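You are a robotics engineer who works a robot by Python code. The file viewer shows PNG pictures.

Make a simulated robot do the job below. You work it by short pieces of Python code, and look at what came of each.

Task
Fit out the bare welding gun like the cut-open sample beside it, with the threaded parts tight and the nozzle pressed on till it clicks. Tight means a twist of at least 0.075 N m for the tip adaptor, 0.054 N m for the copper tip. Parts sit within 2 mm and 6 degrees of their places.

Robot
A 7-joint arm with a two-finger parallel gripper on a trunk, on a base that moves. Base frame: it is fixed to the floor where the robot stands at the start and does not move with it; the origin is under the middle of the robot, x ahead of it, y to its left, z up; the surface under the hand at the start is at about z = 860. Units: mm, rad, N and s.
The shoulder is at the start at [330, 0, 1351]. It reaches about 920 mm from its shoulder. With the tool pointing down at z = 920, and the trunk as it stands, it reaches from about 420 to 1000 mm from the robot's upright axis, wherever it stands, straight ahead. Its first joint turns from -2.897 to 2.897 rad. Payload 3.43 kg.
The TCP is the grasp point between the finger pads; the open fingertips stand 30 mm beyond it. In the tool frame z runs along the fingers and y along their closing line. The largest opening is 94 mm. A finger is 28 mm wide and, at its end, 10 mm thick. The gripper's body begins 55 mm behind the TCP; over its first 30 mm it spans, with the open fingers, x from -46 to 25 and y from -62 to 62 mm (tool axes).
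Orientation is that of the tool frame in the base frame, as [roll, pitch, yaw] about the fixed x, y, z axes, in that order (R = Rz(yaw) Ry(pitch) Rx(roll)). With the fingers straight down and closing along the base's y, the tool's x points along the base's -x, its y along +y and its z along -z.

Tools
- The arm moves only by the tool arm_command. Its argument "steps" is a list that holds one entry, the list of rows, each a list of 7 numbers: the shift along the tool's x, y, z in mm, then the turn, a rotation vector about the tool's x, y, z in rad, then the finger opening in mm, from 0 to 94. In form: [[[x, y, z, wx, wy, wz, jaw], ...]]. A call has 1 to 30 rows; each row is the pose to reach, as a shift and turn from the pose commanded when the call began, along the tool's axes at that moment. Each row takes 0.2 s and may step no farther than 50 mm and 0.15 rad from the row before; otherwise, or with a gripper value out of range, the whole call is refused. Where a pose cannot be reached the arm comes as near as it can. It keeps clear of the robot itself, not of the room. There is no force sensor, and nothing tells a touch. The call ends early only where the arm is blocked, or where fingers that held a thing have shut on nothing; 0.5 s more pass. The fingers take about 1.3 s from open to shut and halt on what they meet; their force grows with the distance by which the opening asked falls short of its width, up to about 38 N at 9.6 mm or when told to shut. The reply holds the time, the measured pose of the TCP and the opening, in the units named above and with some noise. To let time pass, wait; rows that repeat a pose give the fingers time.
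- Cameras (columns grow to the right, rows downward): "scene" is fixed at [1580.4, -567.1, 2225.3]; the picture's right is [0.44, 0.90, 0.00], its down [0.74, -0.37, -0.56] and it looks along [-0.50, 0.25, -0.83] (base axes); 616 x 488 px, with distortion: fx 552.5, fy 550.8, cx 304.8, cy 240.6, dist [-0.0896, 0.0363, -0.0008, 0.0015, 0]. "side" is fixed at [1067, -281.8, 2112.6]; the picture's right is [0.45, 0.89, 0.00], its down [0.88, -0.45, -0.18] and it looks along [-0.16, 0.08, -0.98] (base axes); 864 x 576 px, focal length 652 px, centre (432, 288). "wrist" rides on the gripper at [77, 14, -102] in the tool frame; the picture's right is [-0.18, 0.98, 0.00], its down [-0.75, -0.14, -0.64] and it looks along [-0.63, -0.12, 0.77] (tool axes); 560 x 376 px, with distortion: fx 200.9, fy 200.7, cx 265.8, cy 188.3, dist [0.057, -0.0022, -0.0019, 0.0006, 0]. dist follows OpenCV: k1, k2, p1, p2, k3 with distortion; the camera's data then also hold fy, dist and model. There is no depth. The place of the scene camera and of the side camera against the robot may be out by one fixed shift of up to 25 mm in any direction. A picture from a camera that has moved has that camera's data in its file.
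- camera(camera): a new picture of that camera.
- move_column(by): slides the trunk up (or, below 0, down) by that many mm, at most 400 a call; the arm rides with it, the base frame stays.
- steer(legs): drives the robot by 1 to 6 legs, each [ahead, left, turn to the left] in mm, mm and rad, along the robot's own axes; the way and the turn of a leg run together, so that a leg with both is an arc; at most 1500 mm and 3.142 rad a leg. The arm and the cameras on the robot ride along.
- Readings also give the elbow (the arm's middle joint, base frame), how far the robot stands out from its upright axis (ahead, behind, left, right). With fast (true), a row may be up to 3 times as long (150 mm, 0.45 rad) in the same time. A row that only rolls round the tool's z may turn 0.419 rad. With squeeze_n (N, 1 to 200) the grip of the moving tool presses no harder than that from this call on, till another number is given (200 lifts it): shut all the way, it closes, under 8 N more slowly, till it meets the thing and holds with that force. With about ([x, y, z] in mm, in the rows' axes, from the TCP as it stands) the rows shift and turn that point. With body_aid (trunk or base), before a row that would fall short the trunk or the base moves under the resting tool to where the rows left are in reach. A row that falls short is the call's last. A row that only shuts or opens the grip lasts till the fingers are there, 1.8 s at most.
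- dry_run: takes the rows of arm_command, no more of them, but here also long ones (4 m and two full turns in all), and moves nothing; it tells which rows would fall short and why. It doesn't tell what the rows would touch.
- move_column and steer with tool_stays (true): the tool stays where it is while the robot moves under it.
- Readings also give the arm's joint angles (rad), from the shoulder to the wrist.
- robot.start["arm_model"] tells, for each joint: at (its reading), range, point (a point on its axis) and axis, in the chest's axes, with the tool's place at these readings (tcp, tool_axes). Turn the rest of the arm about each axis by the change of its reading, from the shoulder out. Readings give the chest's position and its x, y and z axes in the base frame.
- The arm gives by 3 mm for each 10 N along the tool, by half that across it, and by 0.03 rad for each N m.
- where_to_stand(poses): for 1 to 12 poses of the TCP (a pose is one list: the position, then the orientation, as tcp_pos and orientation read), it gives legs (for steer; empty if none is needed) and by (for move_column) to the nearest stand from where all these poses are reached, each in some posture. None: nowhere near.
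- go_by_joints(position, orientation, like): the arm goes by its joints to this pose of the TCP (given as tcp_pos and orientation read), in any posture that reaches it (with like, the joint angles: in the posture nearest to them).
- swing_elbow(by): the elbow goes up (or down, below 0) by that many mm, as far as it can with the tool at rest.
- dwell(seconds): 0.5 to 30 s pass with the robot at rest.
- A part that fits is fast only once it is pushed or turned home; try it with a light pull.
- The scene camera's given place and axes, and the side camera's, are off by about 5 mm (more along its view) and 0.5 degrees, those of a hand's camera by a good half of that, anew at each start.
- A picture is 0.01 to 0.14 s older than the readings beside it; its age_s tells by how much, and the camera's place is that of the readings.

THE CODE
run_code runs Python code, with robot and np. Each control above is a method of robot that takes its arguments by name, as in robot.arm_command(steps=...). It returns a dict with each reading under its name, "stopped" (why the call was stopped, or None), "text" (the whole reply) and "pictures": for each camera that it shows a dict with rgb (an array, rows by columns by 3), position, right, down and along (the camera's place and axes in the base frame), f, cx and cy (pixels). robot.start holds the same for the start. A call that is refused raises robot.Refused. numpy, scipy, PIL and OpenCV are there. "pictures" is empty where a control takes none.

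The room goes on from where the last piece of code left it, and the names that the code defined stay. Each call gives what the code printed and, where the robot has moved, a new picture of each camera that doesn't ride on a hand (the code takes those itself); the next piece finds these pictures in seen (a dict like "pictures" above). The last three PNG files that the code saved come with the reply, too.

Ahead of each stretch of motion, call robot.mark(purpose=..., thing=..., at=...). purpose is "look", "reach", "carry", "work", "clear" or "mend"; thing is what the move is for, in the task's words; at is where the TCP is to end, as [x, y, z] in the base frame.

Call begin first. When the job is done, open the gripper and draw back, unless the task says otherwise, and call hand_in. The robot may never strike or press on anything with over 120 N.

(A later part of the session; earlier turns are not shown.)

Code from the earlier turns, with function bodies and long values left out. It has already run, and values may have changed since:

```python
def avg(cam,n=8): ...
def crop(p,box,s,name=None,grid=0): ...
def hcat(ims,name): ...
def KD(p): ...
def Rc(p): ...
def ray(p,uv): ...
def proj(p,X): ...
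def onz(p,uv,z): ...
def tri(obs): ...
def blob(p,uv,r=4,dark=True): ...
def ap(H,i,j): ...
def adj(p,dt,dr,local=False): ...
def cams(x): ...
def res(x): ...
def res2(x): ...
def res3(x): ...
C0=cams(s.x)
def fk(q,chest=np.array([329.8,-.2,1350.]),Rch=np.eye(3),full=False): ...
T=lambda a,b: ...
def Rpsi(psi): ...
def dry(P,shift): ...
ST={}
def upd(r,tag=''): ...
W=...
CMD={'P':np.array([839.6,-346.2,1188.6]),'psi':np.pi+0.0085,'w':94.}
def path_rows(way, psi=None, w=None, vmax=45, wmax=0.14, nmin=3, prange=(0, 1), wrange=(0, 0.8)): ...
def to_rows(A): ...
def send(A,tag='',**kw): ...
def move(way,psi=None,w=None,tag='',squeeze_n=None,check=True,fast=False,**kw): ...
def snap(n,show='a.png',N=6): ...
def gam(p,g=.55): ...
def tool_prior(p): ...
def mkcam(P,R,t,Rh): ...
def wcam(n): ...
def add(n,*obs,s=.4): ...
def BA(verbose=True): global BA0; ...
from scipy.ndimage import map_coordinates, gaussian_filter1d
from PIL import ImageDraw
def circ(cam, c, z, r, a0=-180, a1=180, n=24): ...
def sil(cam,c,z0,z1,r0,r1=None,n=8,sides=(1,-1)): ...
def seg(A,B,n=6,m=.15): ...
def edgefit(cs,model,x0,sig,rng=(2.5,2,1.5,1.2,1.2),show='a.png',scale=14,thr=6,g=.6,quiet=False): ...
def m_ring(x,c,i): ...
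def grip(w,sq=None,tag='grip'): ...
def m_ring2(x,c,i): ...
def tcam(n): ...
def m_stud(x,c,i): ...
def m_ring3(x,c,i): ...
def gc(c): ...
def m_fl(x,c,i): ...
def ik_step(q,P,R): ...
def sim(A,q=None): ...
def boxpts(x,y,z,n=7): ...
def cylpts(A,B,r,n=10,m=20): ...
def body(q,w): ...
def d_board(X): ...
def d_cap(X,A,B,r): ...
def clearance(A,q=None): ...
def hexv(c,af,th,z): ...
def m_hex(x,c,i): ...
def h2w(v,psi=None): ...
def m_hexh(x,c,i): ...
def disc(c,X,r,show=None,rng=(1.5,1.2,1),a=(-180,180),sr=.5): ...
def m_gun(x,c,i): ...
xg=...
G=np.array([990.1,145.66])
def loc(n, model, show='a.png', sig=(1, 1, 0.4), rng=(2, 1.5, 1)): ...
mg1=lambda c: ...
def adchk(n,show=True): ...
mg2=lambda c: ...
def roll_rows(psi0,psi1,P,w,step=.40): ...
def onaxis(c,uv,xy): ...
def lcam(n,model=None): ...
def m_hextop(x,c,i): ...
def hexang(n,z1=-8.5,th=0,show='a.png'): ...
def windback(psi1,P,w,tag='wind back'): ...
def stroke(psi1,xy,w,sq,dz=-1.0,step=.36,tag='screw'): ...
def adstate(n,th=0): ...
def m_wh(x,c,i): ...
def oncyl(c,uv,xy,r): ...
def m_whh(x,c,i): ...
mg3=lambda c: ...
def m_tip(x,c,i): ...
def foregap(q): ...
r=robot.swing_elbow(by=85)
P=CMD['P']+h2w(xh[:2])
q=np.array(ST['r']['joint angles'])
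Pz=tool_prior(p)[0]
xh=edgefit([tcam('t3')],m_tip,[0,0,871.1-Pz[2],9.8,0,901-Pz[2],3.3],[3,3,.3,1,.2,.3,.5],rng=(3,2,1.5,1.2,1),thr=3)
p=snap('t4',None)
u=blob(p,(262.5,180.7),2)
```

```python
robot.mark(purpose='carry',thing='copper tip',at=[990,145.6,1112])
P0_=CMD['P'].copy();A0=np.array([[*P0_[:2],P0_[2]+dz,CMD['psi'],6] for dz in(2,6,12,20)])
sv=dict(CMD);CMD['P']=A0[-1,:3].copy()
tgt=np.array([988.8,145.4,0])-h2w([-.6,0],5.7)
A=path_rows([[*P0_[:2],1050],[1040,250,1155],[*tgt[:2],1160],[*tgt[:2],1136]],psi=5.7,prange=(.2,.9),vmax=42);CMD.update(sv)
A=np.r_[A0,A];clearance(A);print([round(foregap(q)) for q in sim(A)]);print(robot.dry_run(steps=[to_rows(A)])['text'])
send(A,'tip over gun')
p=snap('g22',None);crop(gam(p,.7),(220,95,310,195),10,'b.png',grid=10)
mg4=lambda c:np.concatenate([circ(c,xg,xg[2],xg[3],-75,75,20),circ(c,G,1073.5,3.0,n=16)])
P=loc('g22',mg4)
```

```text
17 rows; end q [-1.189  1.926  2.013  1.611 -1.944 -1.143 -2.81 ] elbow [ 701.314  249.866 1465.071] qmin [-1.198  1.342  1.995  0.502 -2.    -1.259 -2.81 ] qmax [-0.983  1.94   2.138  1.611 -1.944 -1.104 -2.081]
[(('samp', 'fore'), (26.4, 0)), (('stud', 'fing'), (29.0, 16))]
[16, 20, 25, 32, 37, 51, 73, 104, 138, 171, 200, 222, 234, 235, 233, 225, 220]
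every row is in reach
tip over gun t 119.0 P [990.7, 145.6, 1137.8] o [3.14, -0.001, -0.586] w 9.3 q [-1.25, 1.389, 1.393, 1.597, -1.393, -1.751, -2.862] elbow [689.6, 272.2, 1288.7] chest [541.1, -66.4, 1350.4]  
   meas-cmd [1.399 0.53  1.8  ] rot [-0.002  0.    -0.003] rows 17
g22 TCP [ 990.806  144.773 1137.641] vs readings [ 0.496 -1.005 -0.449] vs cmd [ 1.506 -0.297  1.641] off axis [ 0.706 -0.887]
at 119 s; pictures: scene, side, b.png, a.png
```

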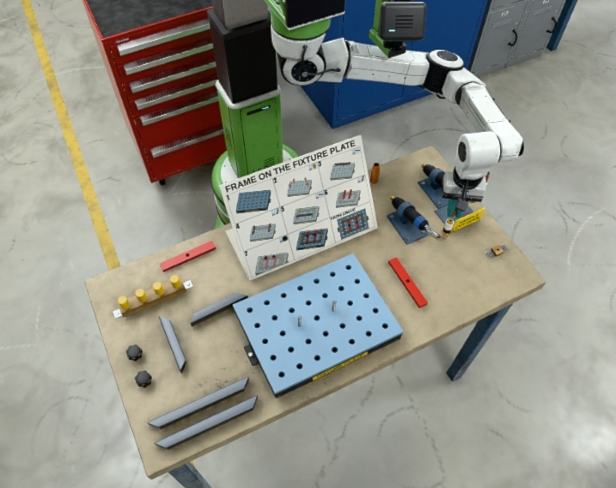

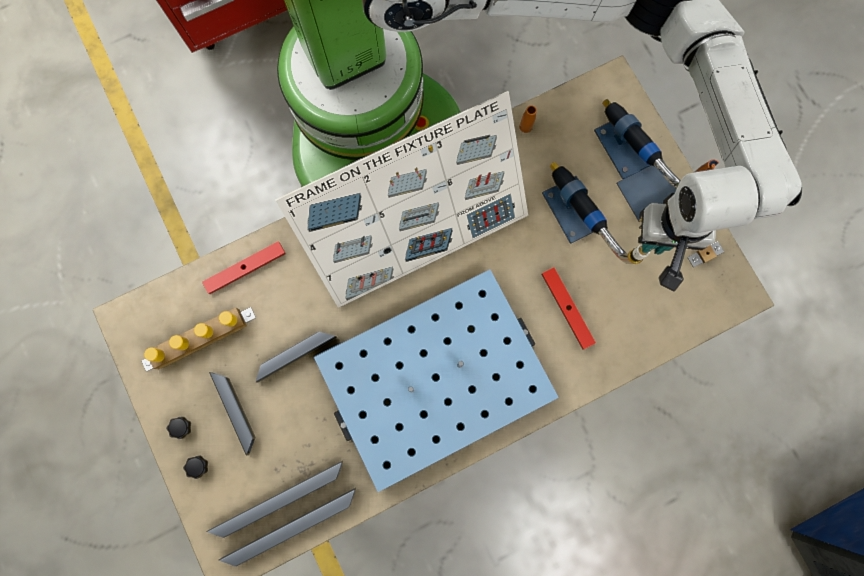

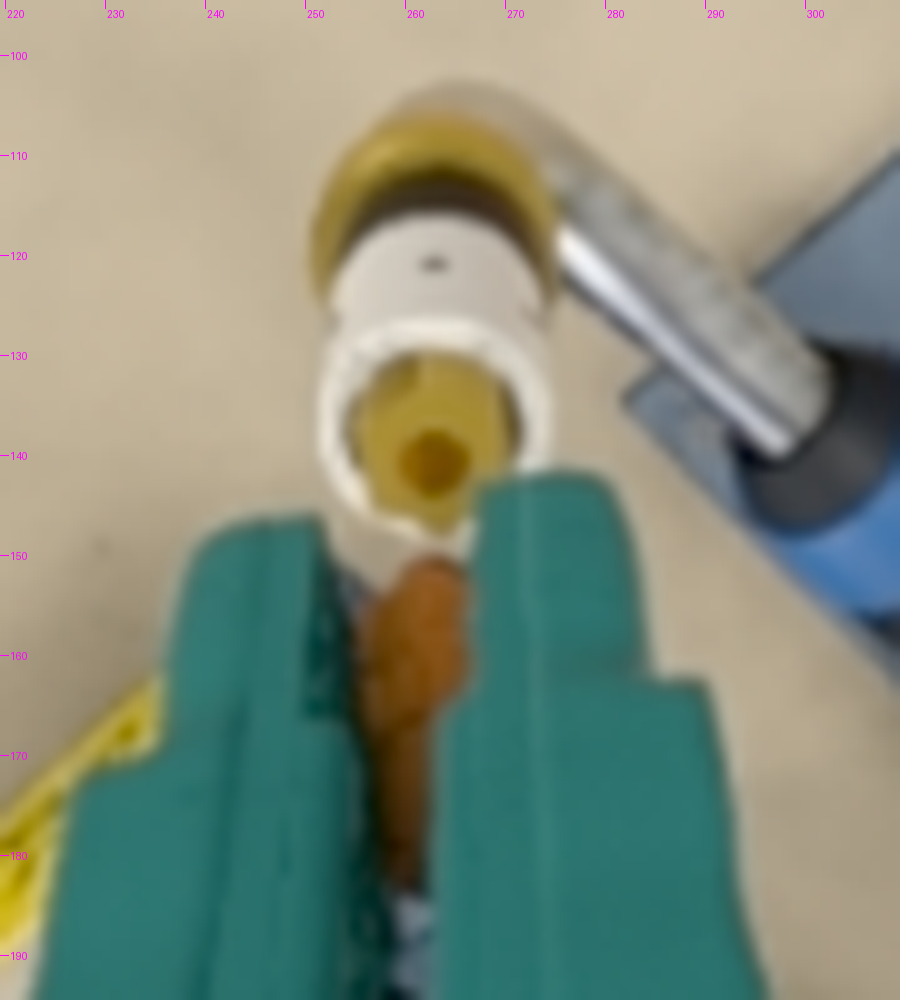

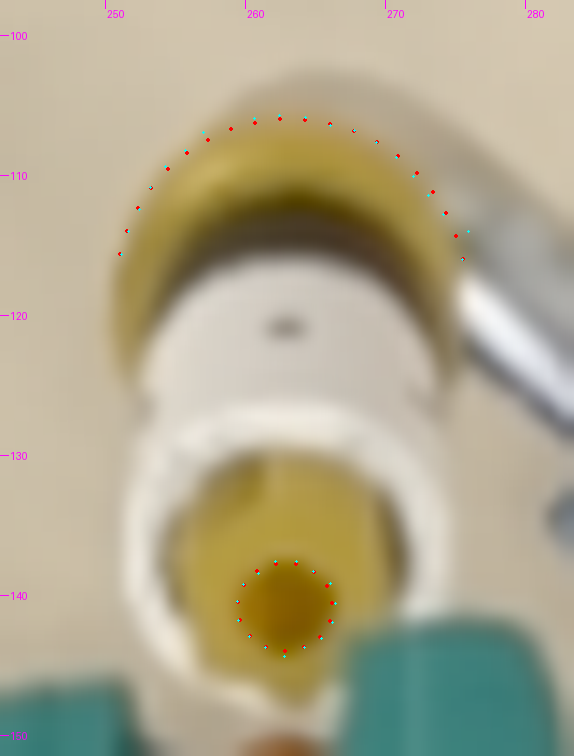

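```python
W['g22']['f32']=avg('wrist',16)['f32']
hcat([crop(gam(W[n],.55),(248,142,276,192),18,grid=5) for n in('t3','t4','g22')],'a.png')
c=tcam('g22')
for z in(-35.5,-41,-43,-45):print(z,onz(c,(263,149.6),z))
print('far top edge',[onz(c,(262,v),-5.5) for v in (183.7,184.2,184.7)])
sd=avg('side',6);sc=avg('scene',6)
ims=[]
for im,cc,sca in((sd,C0['side'],16),(sc,C0['scene'],16)):
    u=proj(cc,np.array([[*P[:2],P[2]+z] for z in(-30,-35.5,-43.5)]+[[*G,1073.5]]));b=[int(u[1,0]-20),int(u[1,1]-20),int(u[1,0]+20),int(u[1,1]+20)];I=crop(gam(im,.8),b,sca);d=ImageDraw.Draw(I)
    for v in u:x,y=(v-b[:2]+.5)*sca;d.ellipse([x-2,y-2,x+2,y+2],fill=(255,0,255))
    ims.append(I)
hcat(ims,'b.png')
```

```text
-35.5 [  5.968  -1.304 -35.5  ]
-41 [  2.985  -0.677 -41.   ]
-43 [  1.9   -0.45 -43.  ]
-45 [  0.816  -0.222 -45.   ]
far top edge [array([-2.722,  0.882, -5.5  ]), array([-3.143,  0.967, -5.5  ]), array([-3.566,  1.051, -5.5  ])]
at 119 s; pictures: a.png, b.png
```

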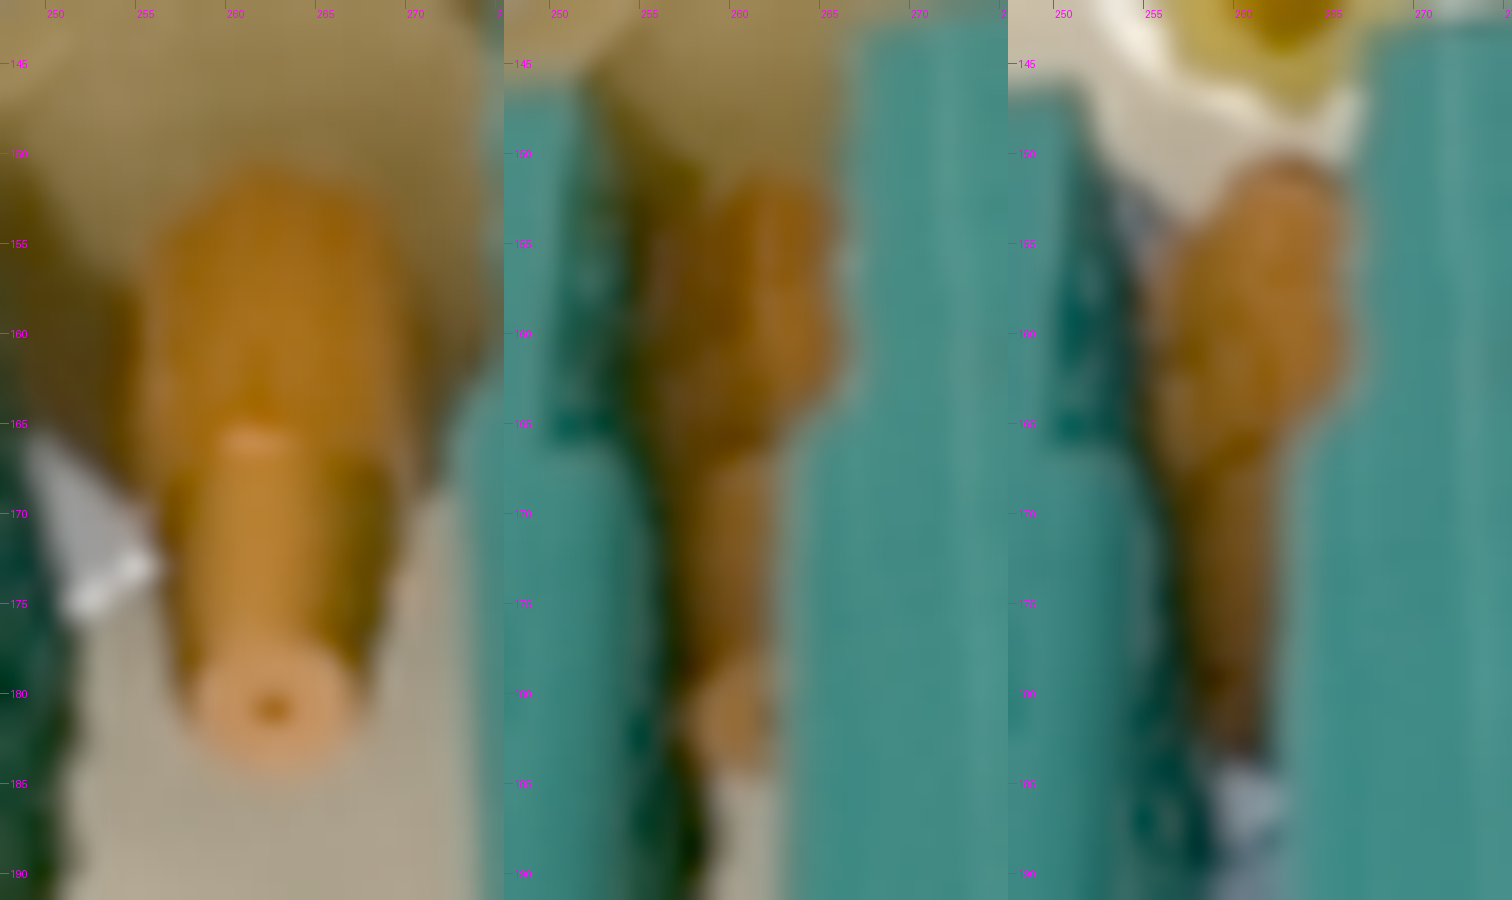

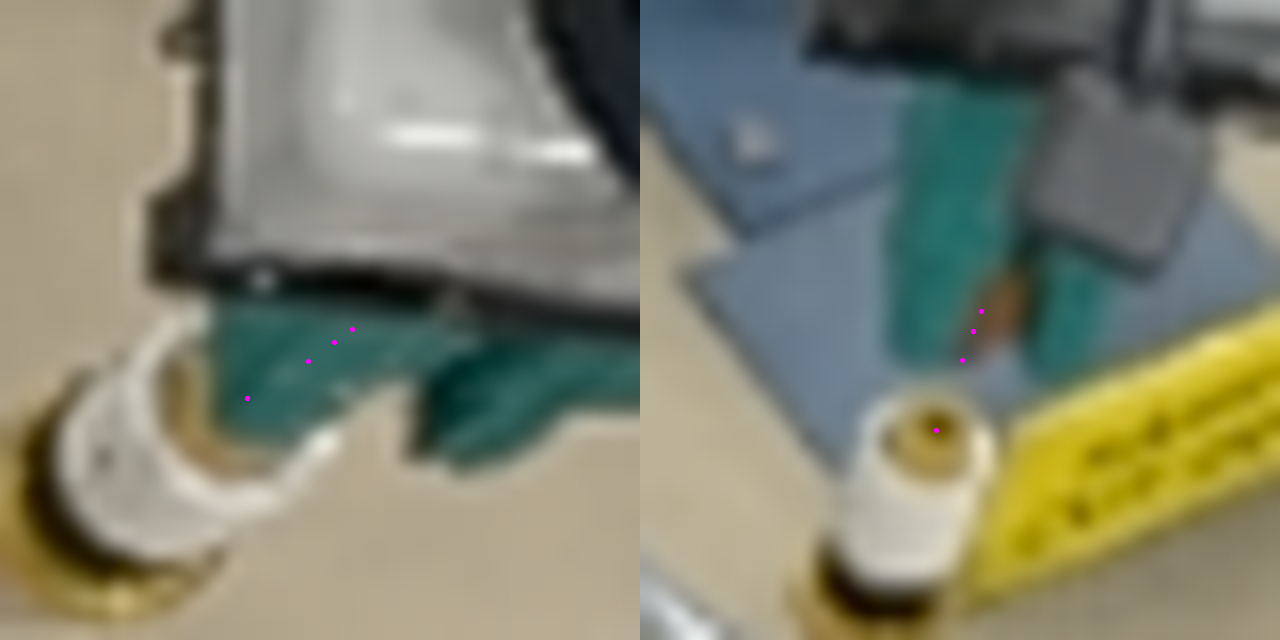

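```python
c=lcam('g22',mg4)
xwt=edgefit([c],lambda x,c,i:np.concatenate([circ(c,x,x[2],x[3],-90,90,16),circ(c,x,x[2],x[4],65,100,5),circ(c,x,x[2],x[4],-100,-65,5)]),[*G,1067,7.8,10.5],[1,1,.02,.3,.3],rng=(1.5,1.2,1),thr=3,show=None)
xwb=edgefit([c],lambda x,c,i:circ(c,x,x[2],x[3],-60,60,16),[*G,1043,10.5],[1,1,.02,.1],rng=(1.5,1.2,1),thr=3,show=None)
mg5=lambda c:np.concatenate([circ(c,xg,xg[2],xg[3],-75,75,16),circ(c,xwb,xwb[2],xwb[3],-60,60,14),circ(c,xwt,xwt[2],xwt[3],-25,60,12)])
loc('g22',mg5,None)
xy=CMD['P'][:2]+[-.37,.6]
move([[*xy,1127],[*xy,1118.3]],vmax=8,tag='tip just above')
p=snap('g23',None);crop(gam(p,.7),(220,95,310,195),10,'b.png',grid=10)
P=loc('g23',mg5)
```

```text
g22 TCP [ 990.762  144.806 1137.547] vs readings [ 0.452 -0.972 -0.543] vs cmd [ 1.461 -0.264  1.547] off axis [ 0.662 -0.854]
fit [ 989.867  145.834 1067.       8.162   10.698] sd [0.133 0.16  0.02  0.149 0.095] rms px 0.24 used [(26, 26)]
fit [ 990.019  145.585 1043.      10.518] sd [0.126 0.125 0.02  0.096] rms px 0.08 used [(16, 16)]
g22 TCP [ 990.847  144.708 1137.837] vs readings [ 0.537 -1.07  -0.254] vs cmd [ 1.546 -0.362  1.837] off axis [ 0.747 -0.952]
tip just above t 120.0 P [990.0, 145.7, 1118.4] o [3.14, 0.001, -0.588] w 9.3 q [-1.253, 1.361, 1.412, 1.597, -1.363, -1.731, -2.855] elbow [688.3, 268.3, 1278.7] chest [541.2, -66.4, 1350.4]  
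   meas-cmd [1.069 0.03  0.1  ] rot [-0.001  0.002 -0.005] rows 4
g23 TCP [ 990.18   145.17  1118.859] vs readings [ 0.307 -0.072  0.09 ] vs cmd [ 1.249 -0.5    0.559] off axis [ 0.08 -0.49]
at 120 s; pictures: scene, side, b.png, a.png
```

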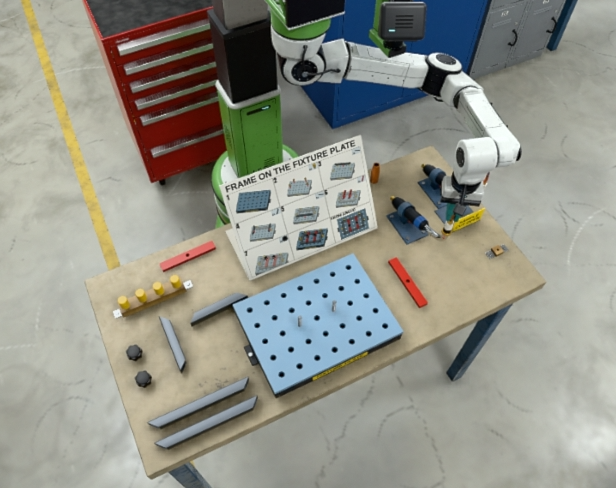

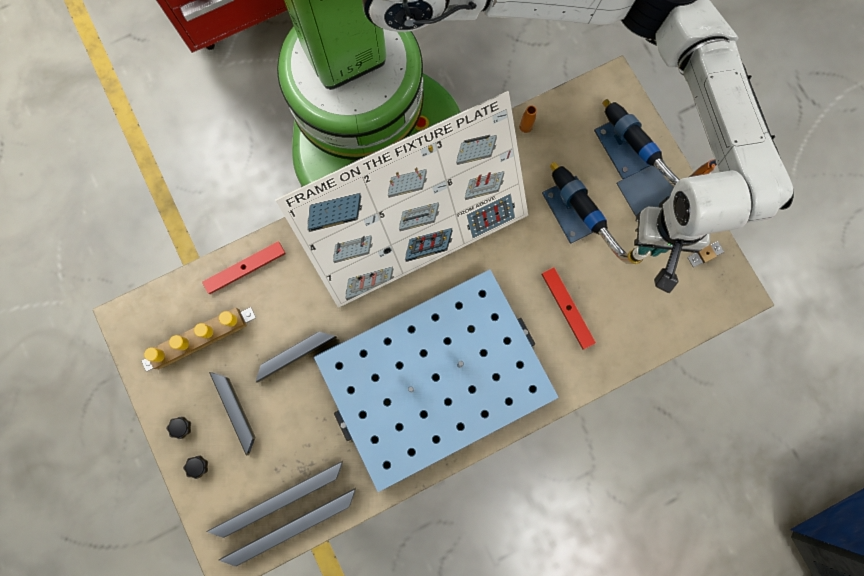

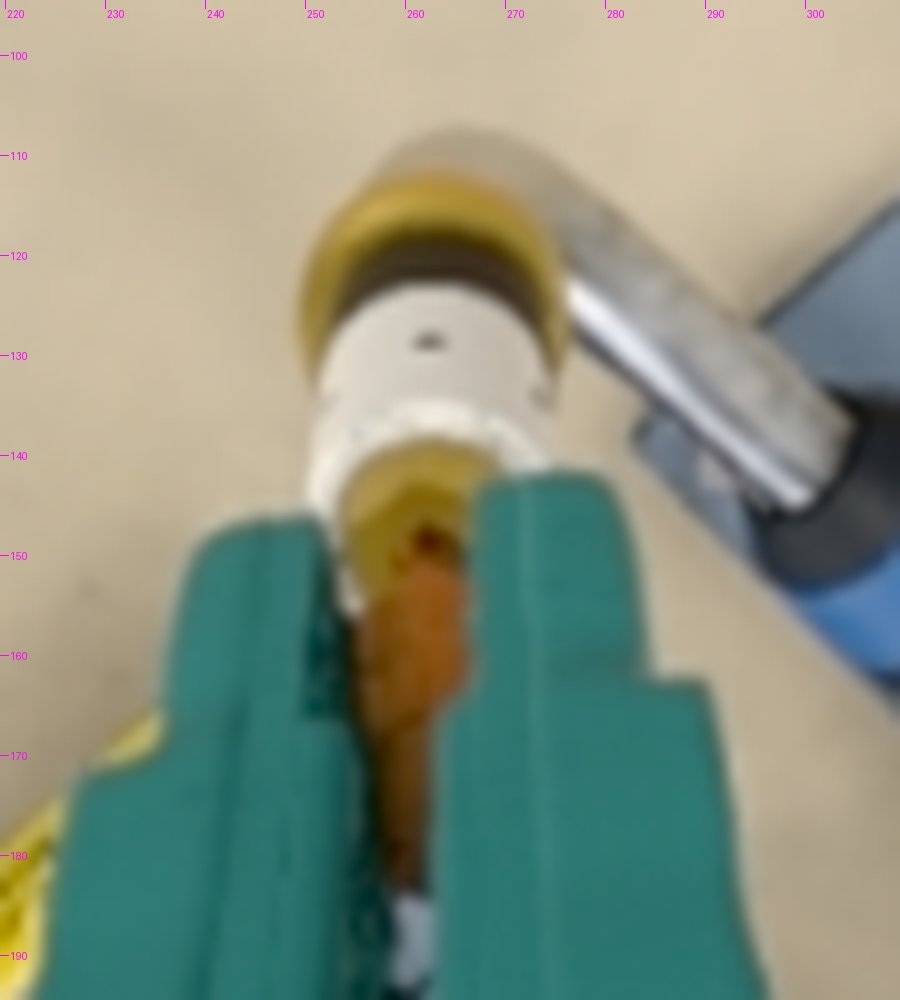

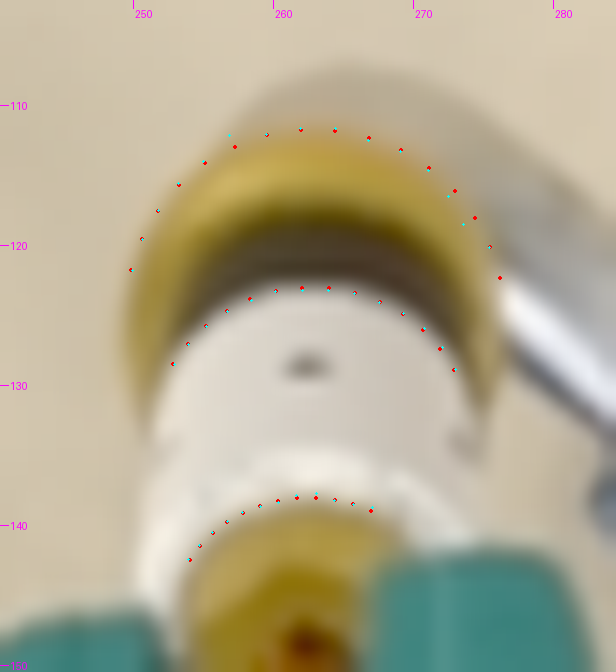

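```python
xy=CMD['P'][:2]+[.3,.3]
send(np.array([[*xy,z,CMD['psi'],CMD['w']] for z in (1118,1117,1115.8,1114.5,1113.2)]),'tip in')
mg6=lambda c:np.concatenate([circ(c,xg,xg[2],xg[3],-75,75,16),circ(c,xwb,xwb[2],xwb[3],-60,60,14)])
def tipchk(n):
    p=snap(n,None,10);crop(gam(p,.65),(230,105,295,195),11,'b.png',grid=10)
    return loc(n,mg6,None)
P=tipchk('g24')
```

```text
tip in t 121.3 P [990.8, 146.1, 1113.7] o [3.14, -0.001, -0.588] w 9.3 q [-1.257, 1.353, 1.415, 1.593, -1.354, -1.726, -2.85] elbow [687.1, 267.8, 1277.5] chest [541.2, -66.4, 1350.4]  
   meas-cmd [1.569 0.13  0.5  ] rot [-0.002  0.    -0.005] rows 5
g24 TCP [ 990.244  146.126 1113.462] vs readings [-0.83  -0.129  0.042] vs cmd [1.013 0.156 0.262] off axis [0.144 0.466]
at 121 s; pictures: scene, side, b.png
```

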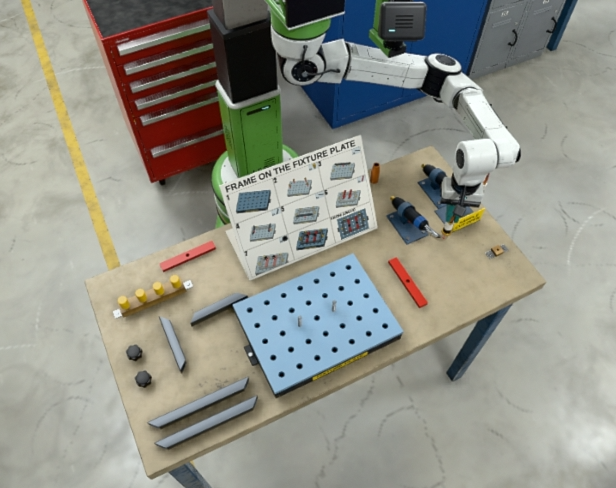

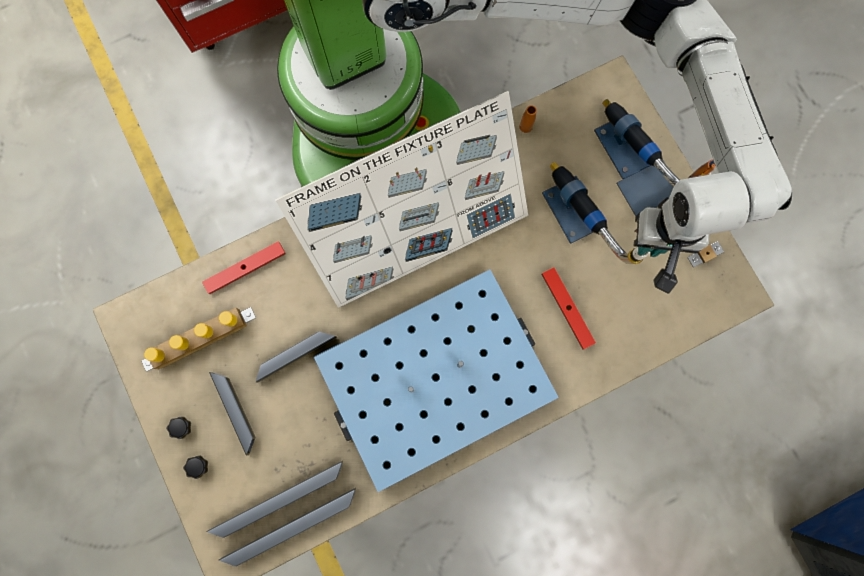

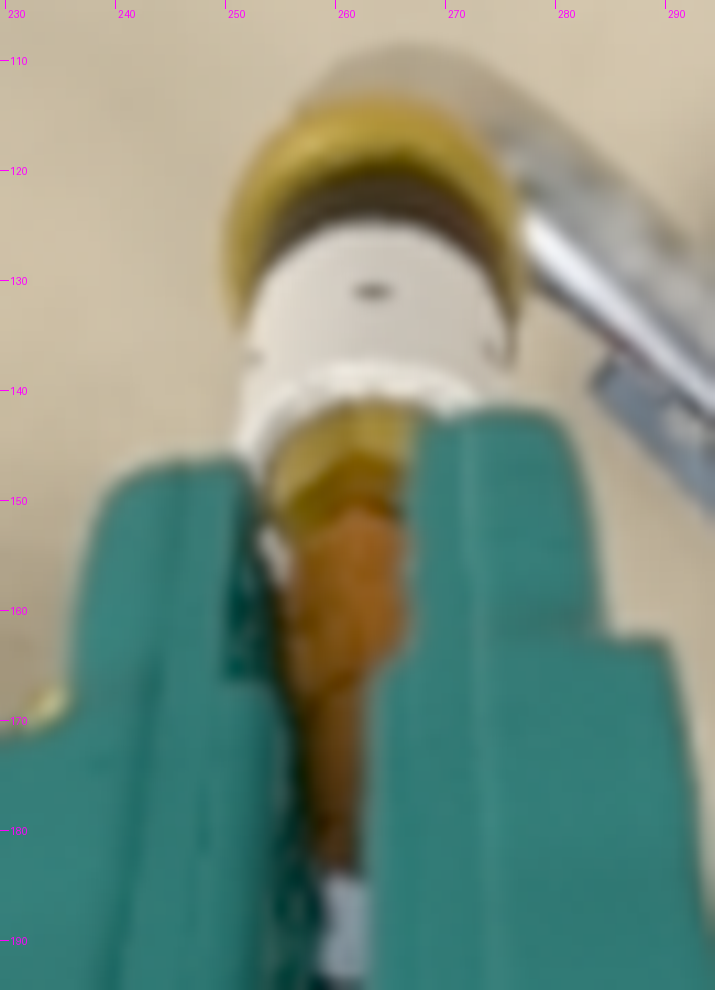

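```python
xy=np.array([988.95,145.55])
send(np.array([[*xy,z,CMD['psi'],CMD['w']] for z in (1112.3,1111.4,1110.5)]),'tip press')
P=tipchk('g25')
```

```text
tip press t 122.0 P [989.4, 145.7, 1111.5] o [3.14, -0.001, -0.588] w 9.3 q [-1.255, 1.351, 1.417, 1.593, -1.353, -1.724, -2.85] elbow [684.8, 266.9, 1275.3] chest [541.0, -66.4, 1350.5]  
   meas-cmd [0.45 0.15 1.  ] rot [-0.002  0.    -0.005] rows 3
g25 TCP [ 990.131  145.652 1112.1  ] vs readings [0.54  0.029 0.051] vs cmd [1.181 0.102 1.6  ] off axis [ 0.031 -0.008]
at 122 s; pictures: scene, side, b.png
```

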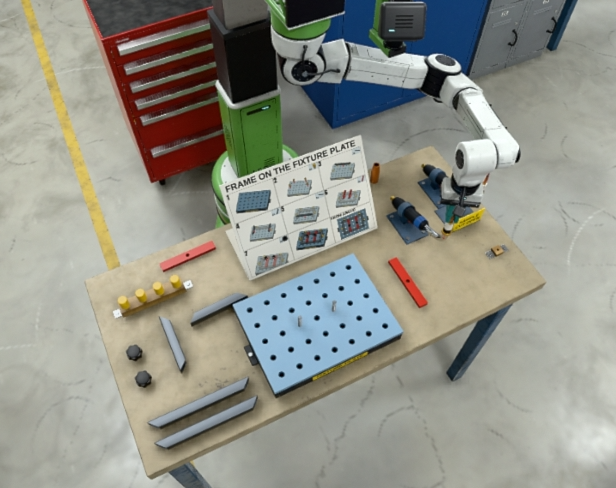

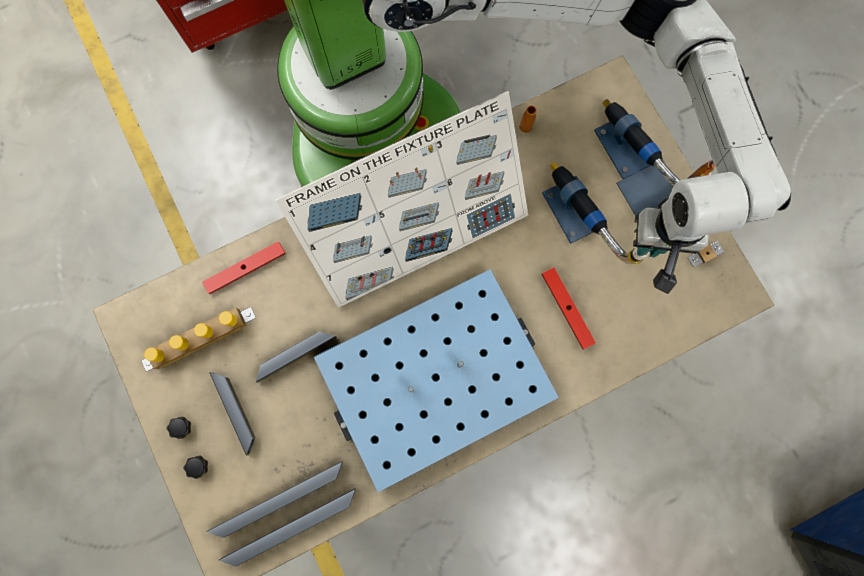

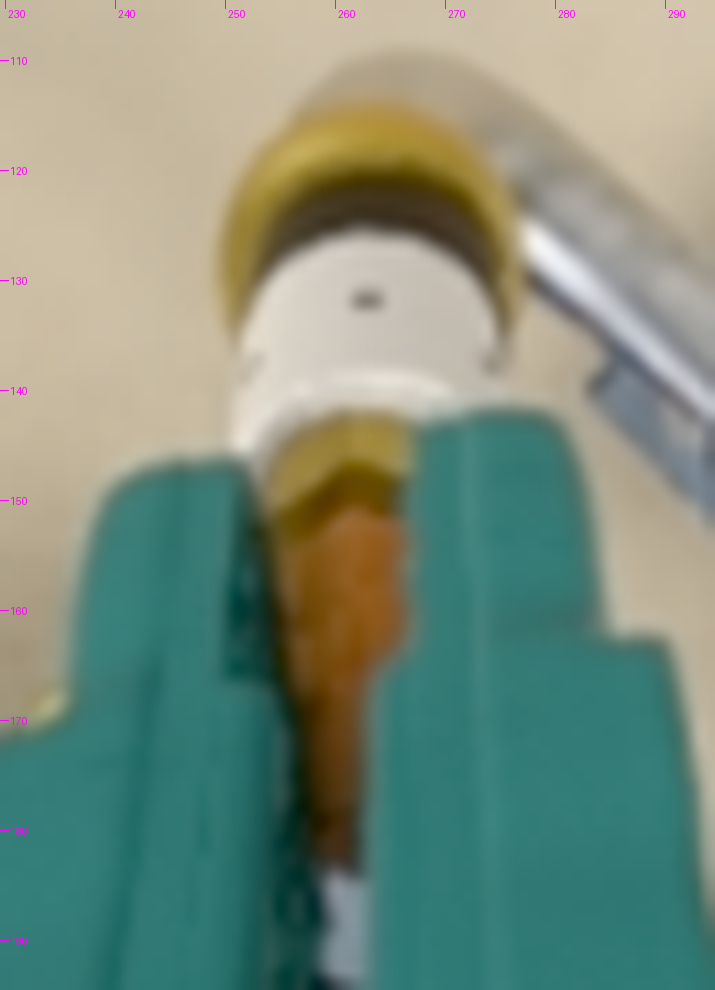

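```python
robot.mark(purpose='work',thing='copper tip',at=[990,145.6,1108])
P2=CMD['P']+[0,0,-.9]
A=np.r_[[[*P2,CMD['psi']-.08,6]],roll_rows(CMD['psi']-.08,0.0,P2,6,.36)]
send(A,'tip screw 1',squeeze_n=10)
P=tipchk('g26')
```

```text
tip screw 1 t 126.2 P [989.6, 146.3, 1111.5] o [-3.141, 0.001, 0.002] w 9.3 q [-1.26, 1.421, 1.506, 1.59, -1.421, -1.639, 2.829] elbow [685.7, 272.6, 1300.8] chest [540.7, -66.7, 1352.4]  
   meas-cmd [0.65 0.75 1.9 ] rot [0.001 0.001 0.002] rows 19
g26 TCP [ 990.137  145.508 1111.173] vs readings [ 0.271 -0.761 -0.189] vs cmd [ 1.187 -0.042  1.573] off axis [ 0.037 -0.152]
at 126 s; pictures: scene, side, b.png
```

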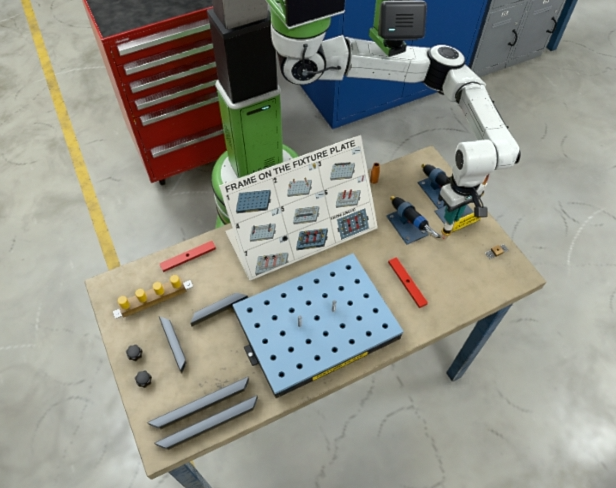

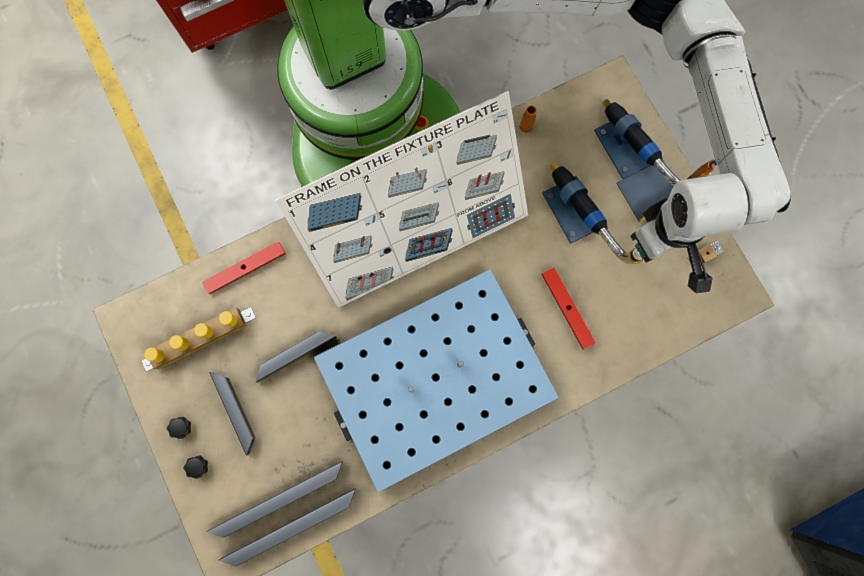

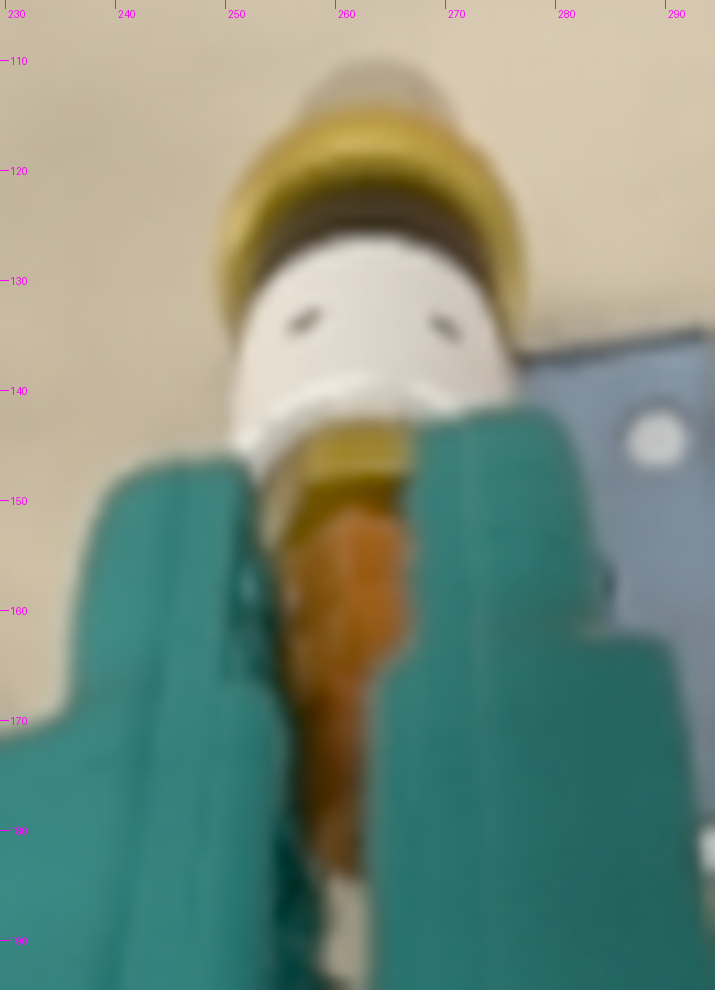

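```python
TT=[]
def tiptop(n,z):
    c=lcam(n,mg6);u=proj(c,[*G,z]);g=c['f32'].mean(2)
    u2,x=disc(c,[*G,z],3.3,a=(95,265),sr=.2,rng=(2,1.5,1));u=blob(c,u2,2)
    t=onaxis(c,u,G);TT.append(round(t[2],2));print('tip top by dot',t,'by rim',onaxis(c,u2,G),TT);return t
windback(CMD['psi']+.02+5.236,np.array([988.9,145.6,1109.0]),20)
P=tipchk('g27');t=tiptop('g27',1105.7)
```

```text
wind back t 130.3 P [990.2, 146.0, 1109.2] o [-3.139, -0.003, -1.026] w 20.5 q [-1.257, 1.323, 1.401, 1.599, -1.323, -1.74, -2.409] elbow [685.4, 271.6, 1266.5] chest [542.3, -67.2, 1352.6]  
   meas-cmd [1.3 0.4 0.2] rot [-0.001 -0.004  0.001] rows 17
g27 TCP [ 989.472  145.51  1109.37 ] vs readings [-0.022 -0.269 -0.158] vs cmd [ 0.572 -0.09   0.37 ] off axis [-0.628 -0.15 ]
g27 TCP [ 989.472  145.51  1109.37 ] vs readings [-0.022 -0.269 -0.158] vs cmd [ 0.572 -0.09   0.37 ] off axis [-0.628 -0.15 ]
tip top by dot [ 989.983  145.62  1107.219] by rim [ 989.988  145.622 1106.465] [np.float64(1107.22)]
at 130 s; pictures: scene, side, b.png
```

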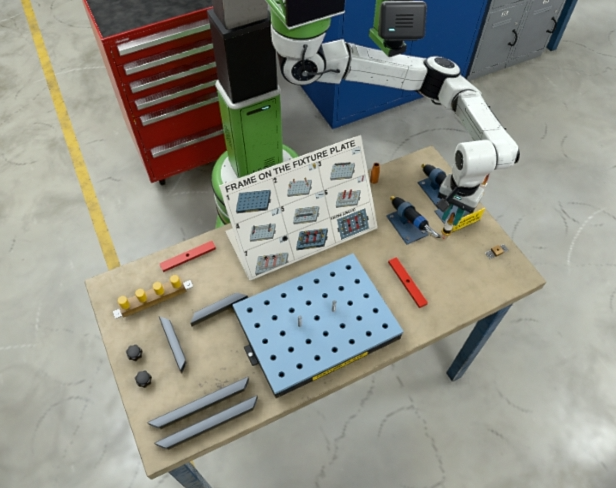

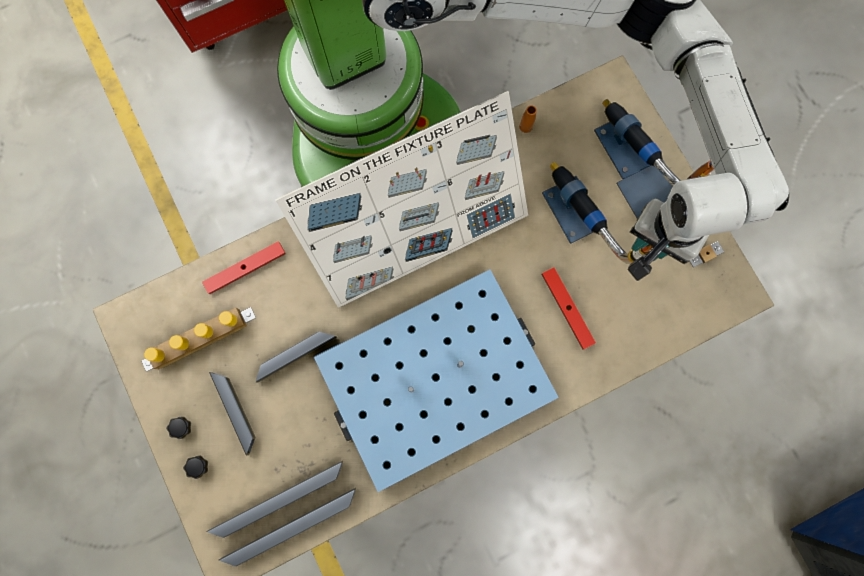

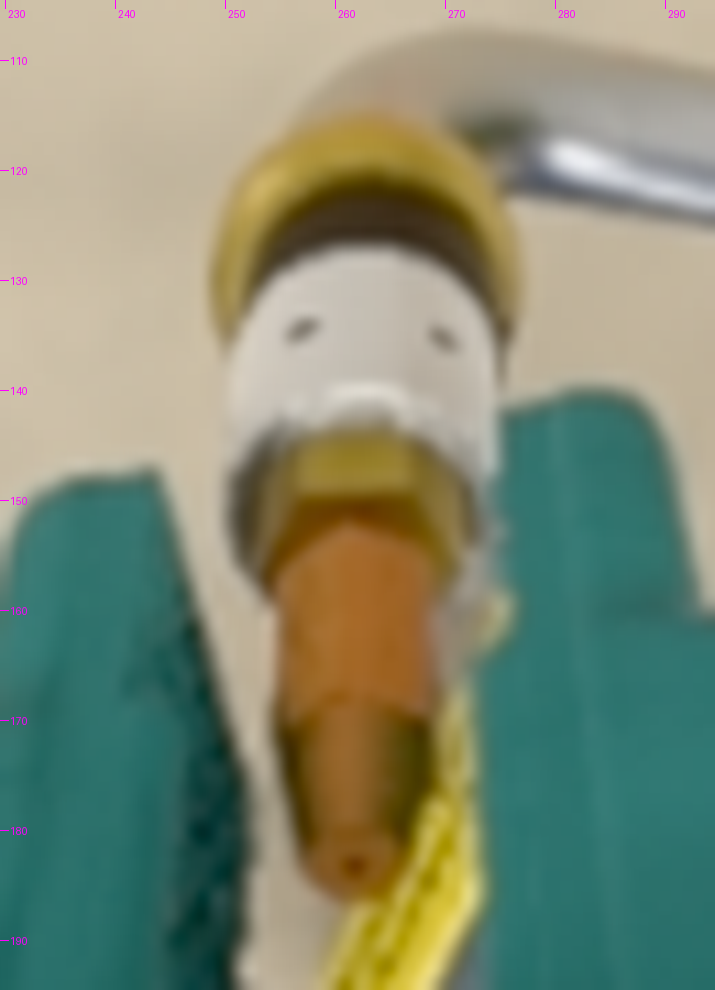

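```python
ims=[]
for k,n in enumerate(('g28','g29')):
    stroke(0.0,[989.0,145.6],6,10,dz=-.8,tag='tip screw')
    windback(CMD['psi']+.02+5.236,np.array([989.0,145.6,CMD['P'][2]+.2]),20)
    P=tipchk(n);t=tiptop(n,TT[-1]-1.3);ims.append(crop(gam(W[n],.65),(240,105,285,195),11,grid=10))
    if TT[-2]-TT[-1]<.3:break
hcat(ims,'b.png')
```

```text
tip screw t 136.1 P [990.2, 144.8, 1108.7] o [3.141, 0.002, -0.001] w 9.5 q [-1.262, 1.419, 1.51, 1.59, -1.421, -1.637, 2.829] elbow [684.5, 272.6, 1298.1] chest [540.9, -66.2, 1352.2]  
   meas-cmd [ 1.2 -0.8  0.5] rot [-0.001  0.002 -0.001] rows 19
wind back t 141.1 P [989.4, 144.6, 1109.4] o [-3.141, -0.002, -1.032] w 20.3 q [-1.253, 1.321, 1.395, 1.599, -1.323, -1.747, -2.403] elbow [684.0, 267.2, 1263.7] chest [540.8, -66.5, 1350.4]  
   meas-cmd [ 0.4 -1.   1. ] rot [-0.001 -0.002 -0.005] rows 17
g28 TCP [ 989.876  144.672 1109.153] vs readings [-0.155 -0.436 -0.022] vs cmd [ 0.876 -0.928  0.753] off axis [-0.224 -0.988]
g28 TCP [ 989.876  144.672 1109.153] vs readings [-0.155 -0.436 -0.022] vs cmd [ 0.876 -0.928  0.753] off axis [-0.224 -0.988]
tip top by dot [ 990.17   145.683 1105.928] by rim [ 989.985  145.621 1105.124] [np.float64(1107.22), np.float64(1105.93)]
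tip screw t 146.0 P [991.2, 145.2, 1108.8] o [-3.137, 0.0, -0.006] w 9.4 q [-1.258, 1.445, 1.536, 1.588, -1.443, -1.609, 2.831] elbow [689.2, 276.2, 1304.4] chest [540.8, -66.5, 1350.9]  
   meas-cmd [ 2.2 -0.4  1.2] rot [ 0.005 -0.    -0.006] rows 18
wind back t 150.2 P [989.9, 145.6, 1107.3] o [3.136, 0.002, -1.028] w 20.2 q [-1.248, 1.302, 1.375, 1.592, -1.304, -1.768, -2.396] elbow [685.8, 265.0, 1260.6] chest [540.9, -66.5, 1350.8]  
   meas-cmd [ 0.9  0.  -0.5] rot [-0.001  0.006 -0.001] rows 17
g29 TCP [ 990.466  145.275 1107.853] vs readings [ 0.812 -0.396 -0.048] vs cmd [ 1.466 -0.325  0.053] off axis [ 0.366 -0.385]
g29 TCP [ 990.466  145.275 1107.853] vs readings [ 0.812 -0.396 -0.048] vs cmd [ 1.466 -0.325  0.053] off axis [ 0.366 -0.385]
tip top by dot [ 990.679  145.862 1104.316] by rim [ 989.513  145.445 1104.163] [np.float64(1107.22), np.float64(1105.93), np.float64(1104.32)]
at 150 s; pictures: scene, side, b.png
```

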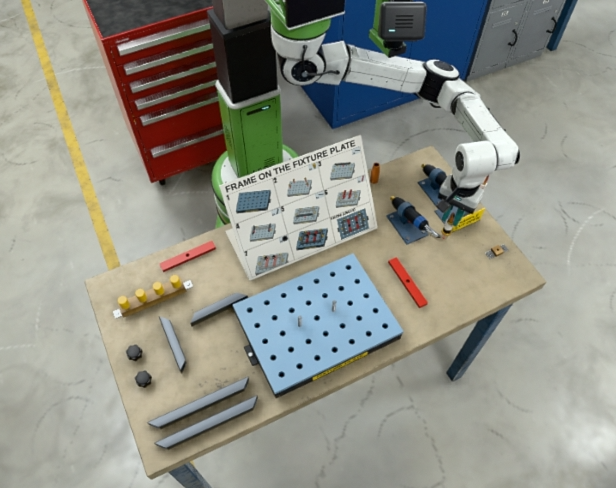

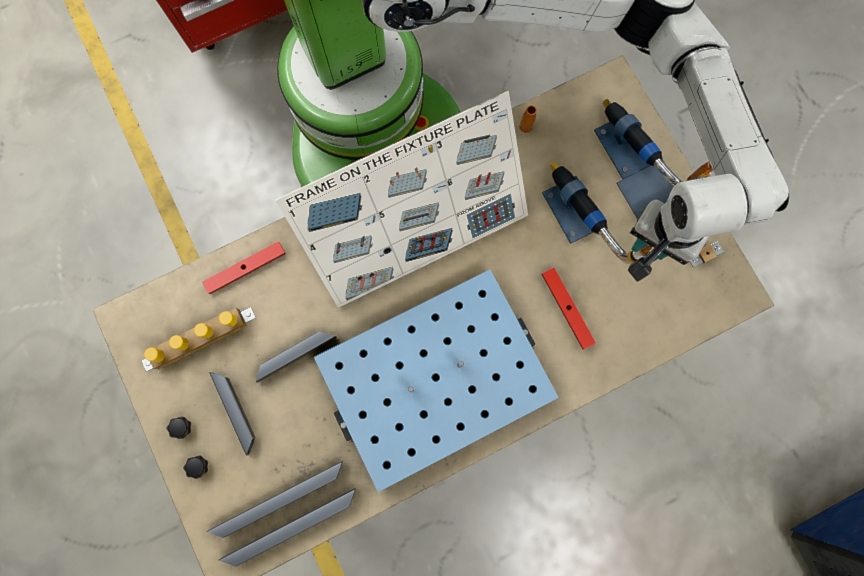

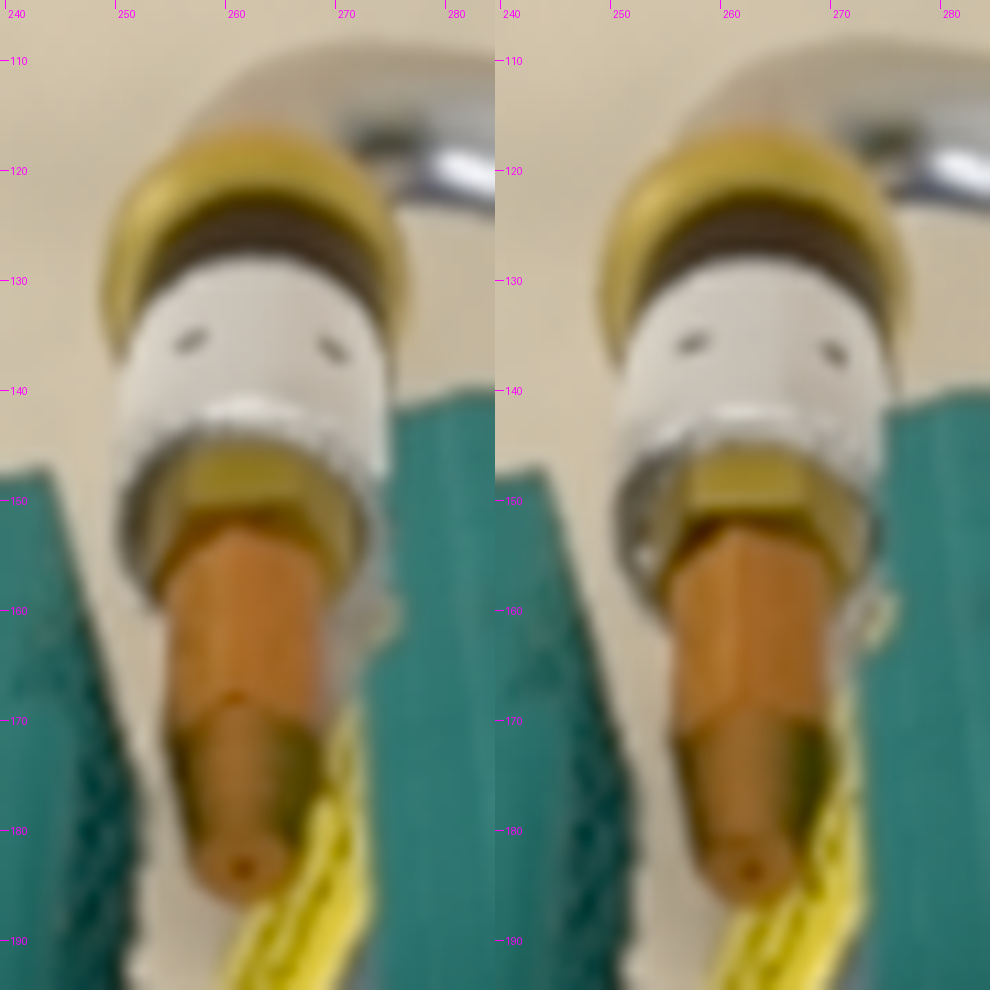

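```python
from scipy.ndimage import gaussian_laplace
def dot(p,uv):
    L=gaussian_laplace(p['f32'].mean(2),1.0);yy,xx=np.mgrid[-1.5:1.51:.05,-1.5:1.51:.05]
    v=map_coordinates(L,[yy+uv[1],xx+uv[0]],order=3);i=np.unravel_index(v.argmax(),v.shape);return np.array([uv[0]+xx[i],uv[1]+yy[i]])
def adedge(c,th=np.radians(22.3)):
    V=hexv(G,13.05,th,1073.5);m=(V[:-1]+V[1:])/2;j=np.argmin(np.linalg.norm(m-c['position'],axis=1));return seg(V[j],V[j+1],10,.2)
def tiph(n,uv):
    c=lcam(n,lambda c:np.concatenate([adedge(c),adedge(c),circ(c,xg,xg[2],xg[3],70,100,4),circ(c,xg,xg[2],xg[3],-100,-70,4)]));u=dot(c,uv);print(n,u,'top',onaxis(c,u,G), onaxis(lcam(n,mg3),u,G))
tiph('g27',(261.5,183.1));tiph('g28',(261.7,183.4));tiph('g29',(262.9,183.6))
```

```text
g27 TCP [ 989.507  145.108 1109.232] vs readings [ 0.013 -0.67  -0.296] vs cmd [ 0.607 -0.492  0.232] off axis [-0.593 -0.552]
g27 TCP [ 989.385  145.569 1109.526] vs readings [-0.109 -0.209 -0.002] vs cmd [ 0.485 -0.031  0.526] off axis [-0.715 -0.091]
g27 [261.75 183.55] top [ 989.837  145.57  1106.738] [ 989.868  145.581 1107.63 ]
g28 TCP [ 989.784  144.485 1109.062] vs readings [-0.248 -0.623 -0.113] vs cmd [ 0.784 -1.115  0.662] off axis [-0.316 -1.175]
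g28 TCP [ 989.742  144.65  1109.143] vs readings [-0.289 -0.458 -0.032] vs cmd [ 0.742 -0.95   0.743] off axis [-0.358 -1.01 ]
g28 [261.6 183.8] top [ 989.982  145.62  1105.975] [ 989.995  145.625 1106.269]
g29 TCP [ 990.351  145.034 1107.857] vs readings [ 0.696 -0.637 -0.043] vs cmd [ 1.351 -0.566  0.057] off axis [ 0.251 -0.626]
g29 TCP [ 990.354  145.238 1107.917] vs readings [ 0.699 -0.433  0.016] vs cmd [ 1.354 -0.362  0.117] off axis [ 0.254 -0.422]
g29 [262.85 184.  ] top [ 989.871  145.578 1105.391] [ 989.938  145.602 1105.688]
at 150 s; pictures: none, as the robot has not moved
```

```python
stroke(0.0,[988.9,145.8],6,10,dz=-.8,tag='tip screw')
windback(CMD['psi']+.02+5.236,np.array([988.9,145.8,CMD['P'][2]+.2]),20)
P=tipchk('g30');c=lcam('g30',mg3);tiph('g30',proj(c,[*G,1104.9]))
```

```text
tip screw t 155.6 P [990.9, 145.7, 1107.1] o [-3.141, 0.002, -0.001] w 8.7 q [-1.26, 1.421, 1.515, 1.588, -1.421, -1.632, 2.833] elbow [688.9, 271.1, 1299.2] chest [539.7, -67.2, 1352.8]  
   meas-cmd [ 2.  -0.1  0.1] rot [ 0.001  0.002 -0.001] rows 19
wind back t 160.7 P [990.4, 145.3, 1107.5] o [3.139, 0.003, -1.026] w 20.1 q [-1.246, 1.288, 1.36, 1.595, -1.288, -1.782, -2.396] elbow [687.7, 261.6, 1257.3] chest [541.2, -67.2, 1350.8]  
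   meas-cmd [ 1.5 -0.5  0.3] rot [0.001 0.004 0.001] rows 17
g30 TCP [ 990.68   144.999 1108.191] vs readings [ 0.738 -0.439 -0.098] vs cmd [ 1.78  -0.801  0.991] off axis [ 0.58  -0.661]
g30 TCP [ 990.583  144.976 1108.254] vs readings [ 0.641 -0.463 -0.035] vs cmd [ 1.683 -0.824  1.054] off axis [ 0.483 -0.684]
g30 TCP [ 990.52   144.843 1108.258] vs readings [ 0.578 -0.595 -0.031] vs cmd [ 1.62  -0.957  1.058] off axis [ 0.42  -0.817]
g30 TCP [ 990.583  144.976 1108.254] vs readings [ 0.641 -0.463 -0.035] vs cmd [ 1.683 -0.824  1.054] off axis [ 0.483 -0.684]
g30 [262.997 183.007] top [ 989.88   145.581 1104.457] [ 989.978  145.616 1104.583]
at 161 s; pictures: scene, side, b.png
```

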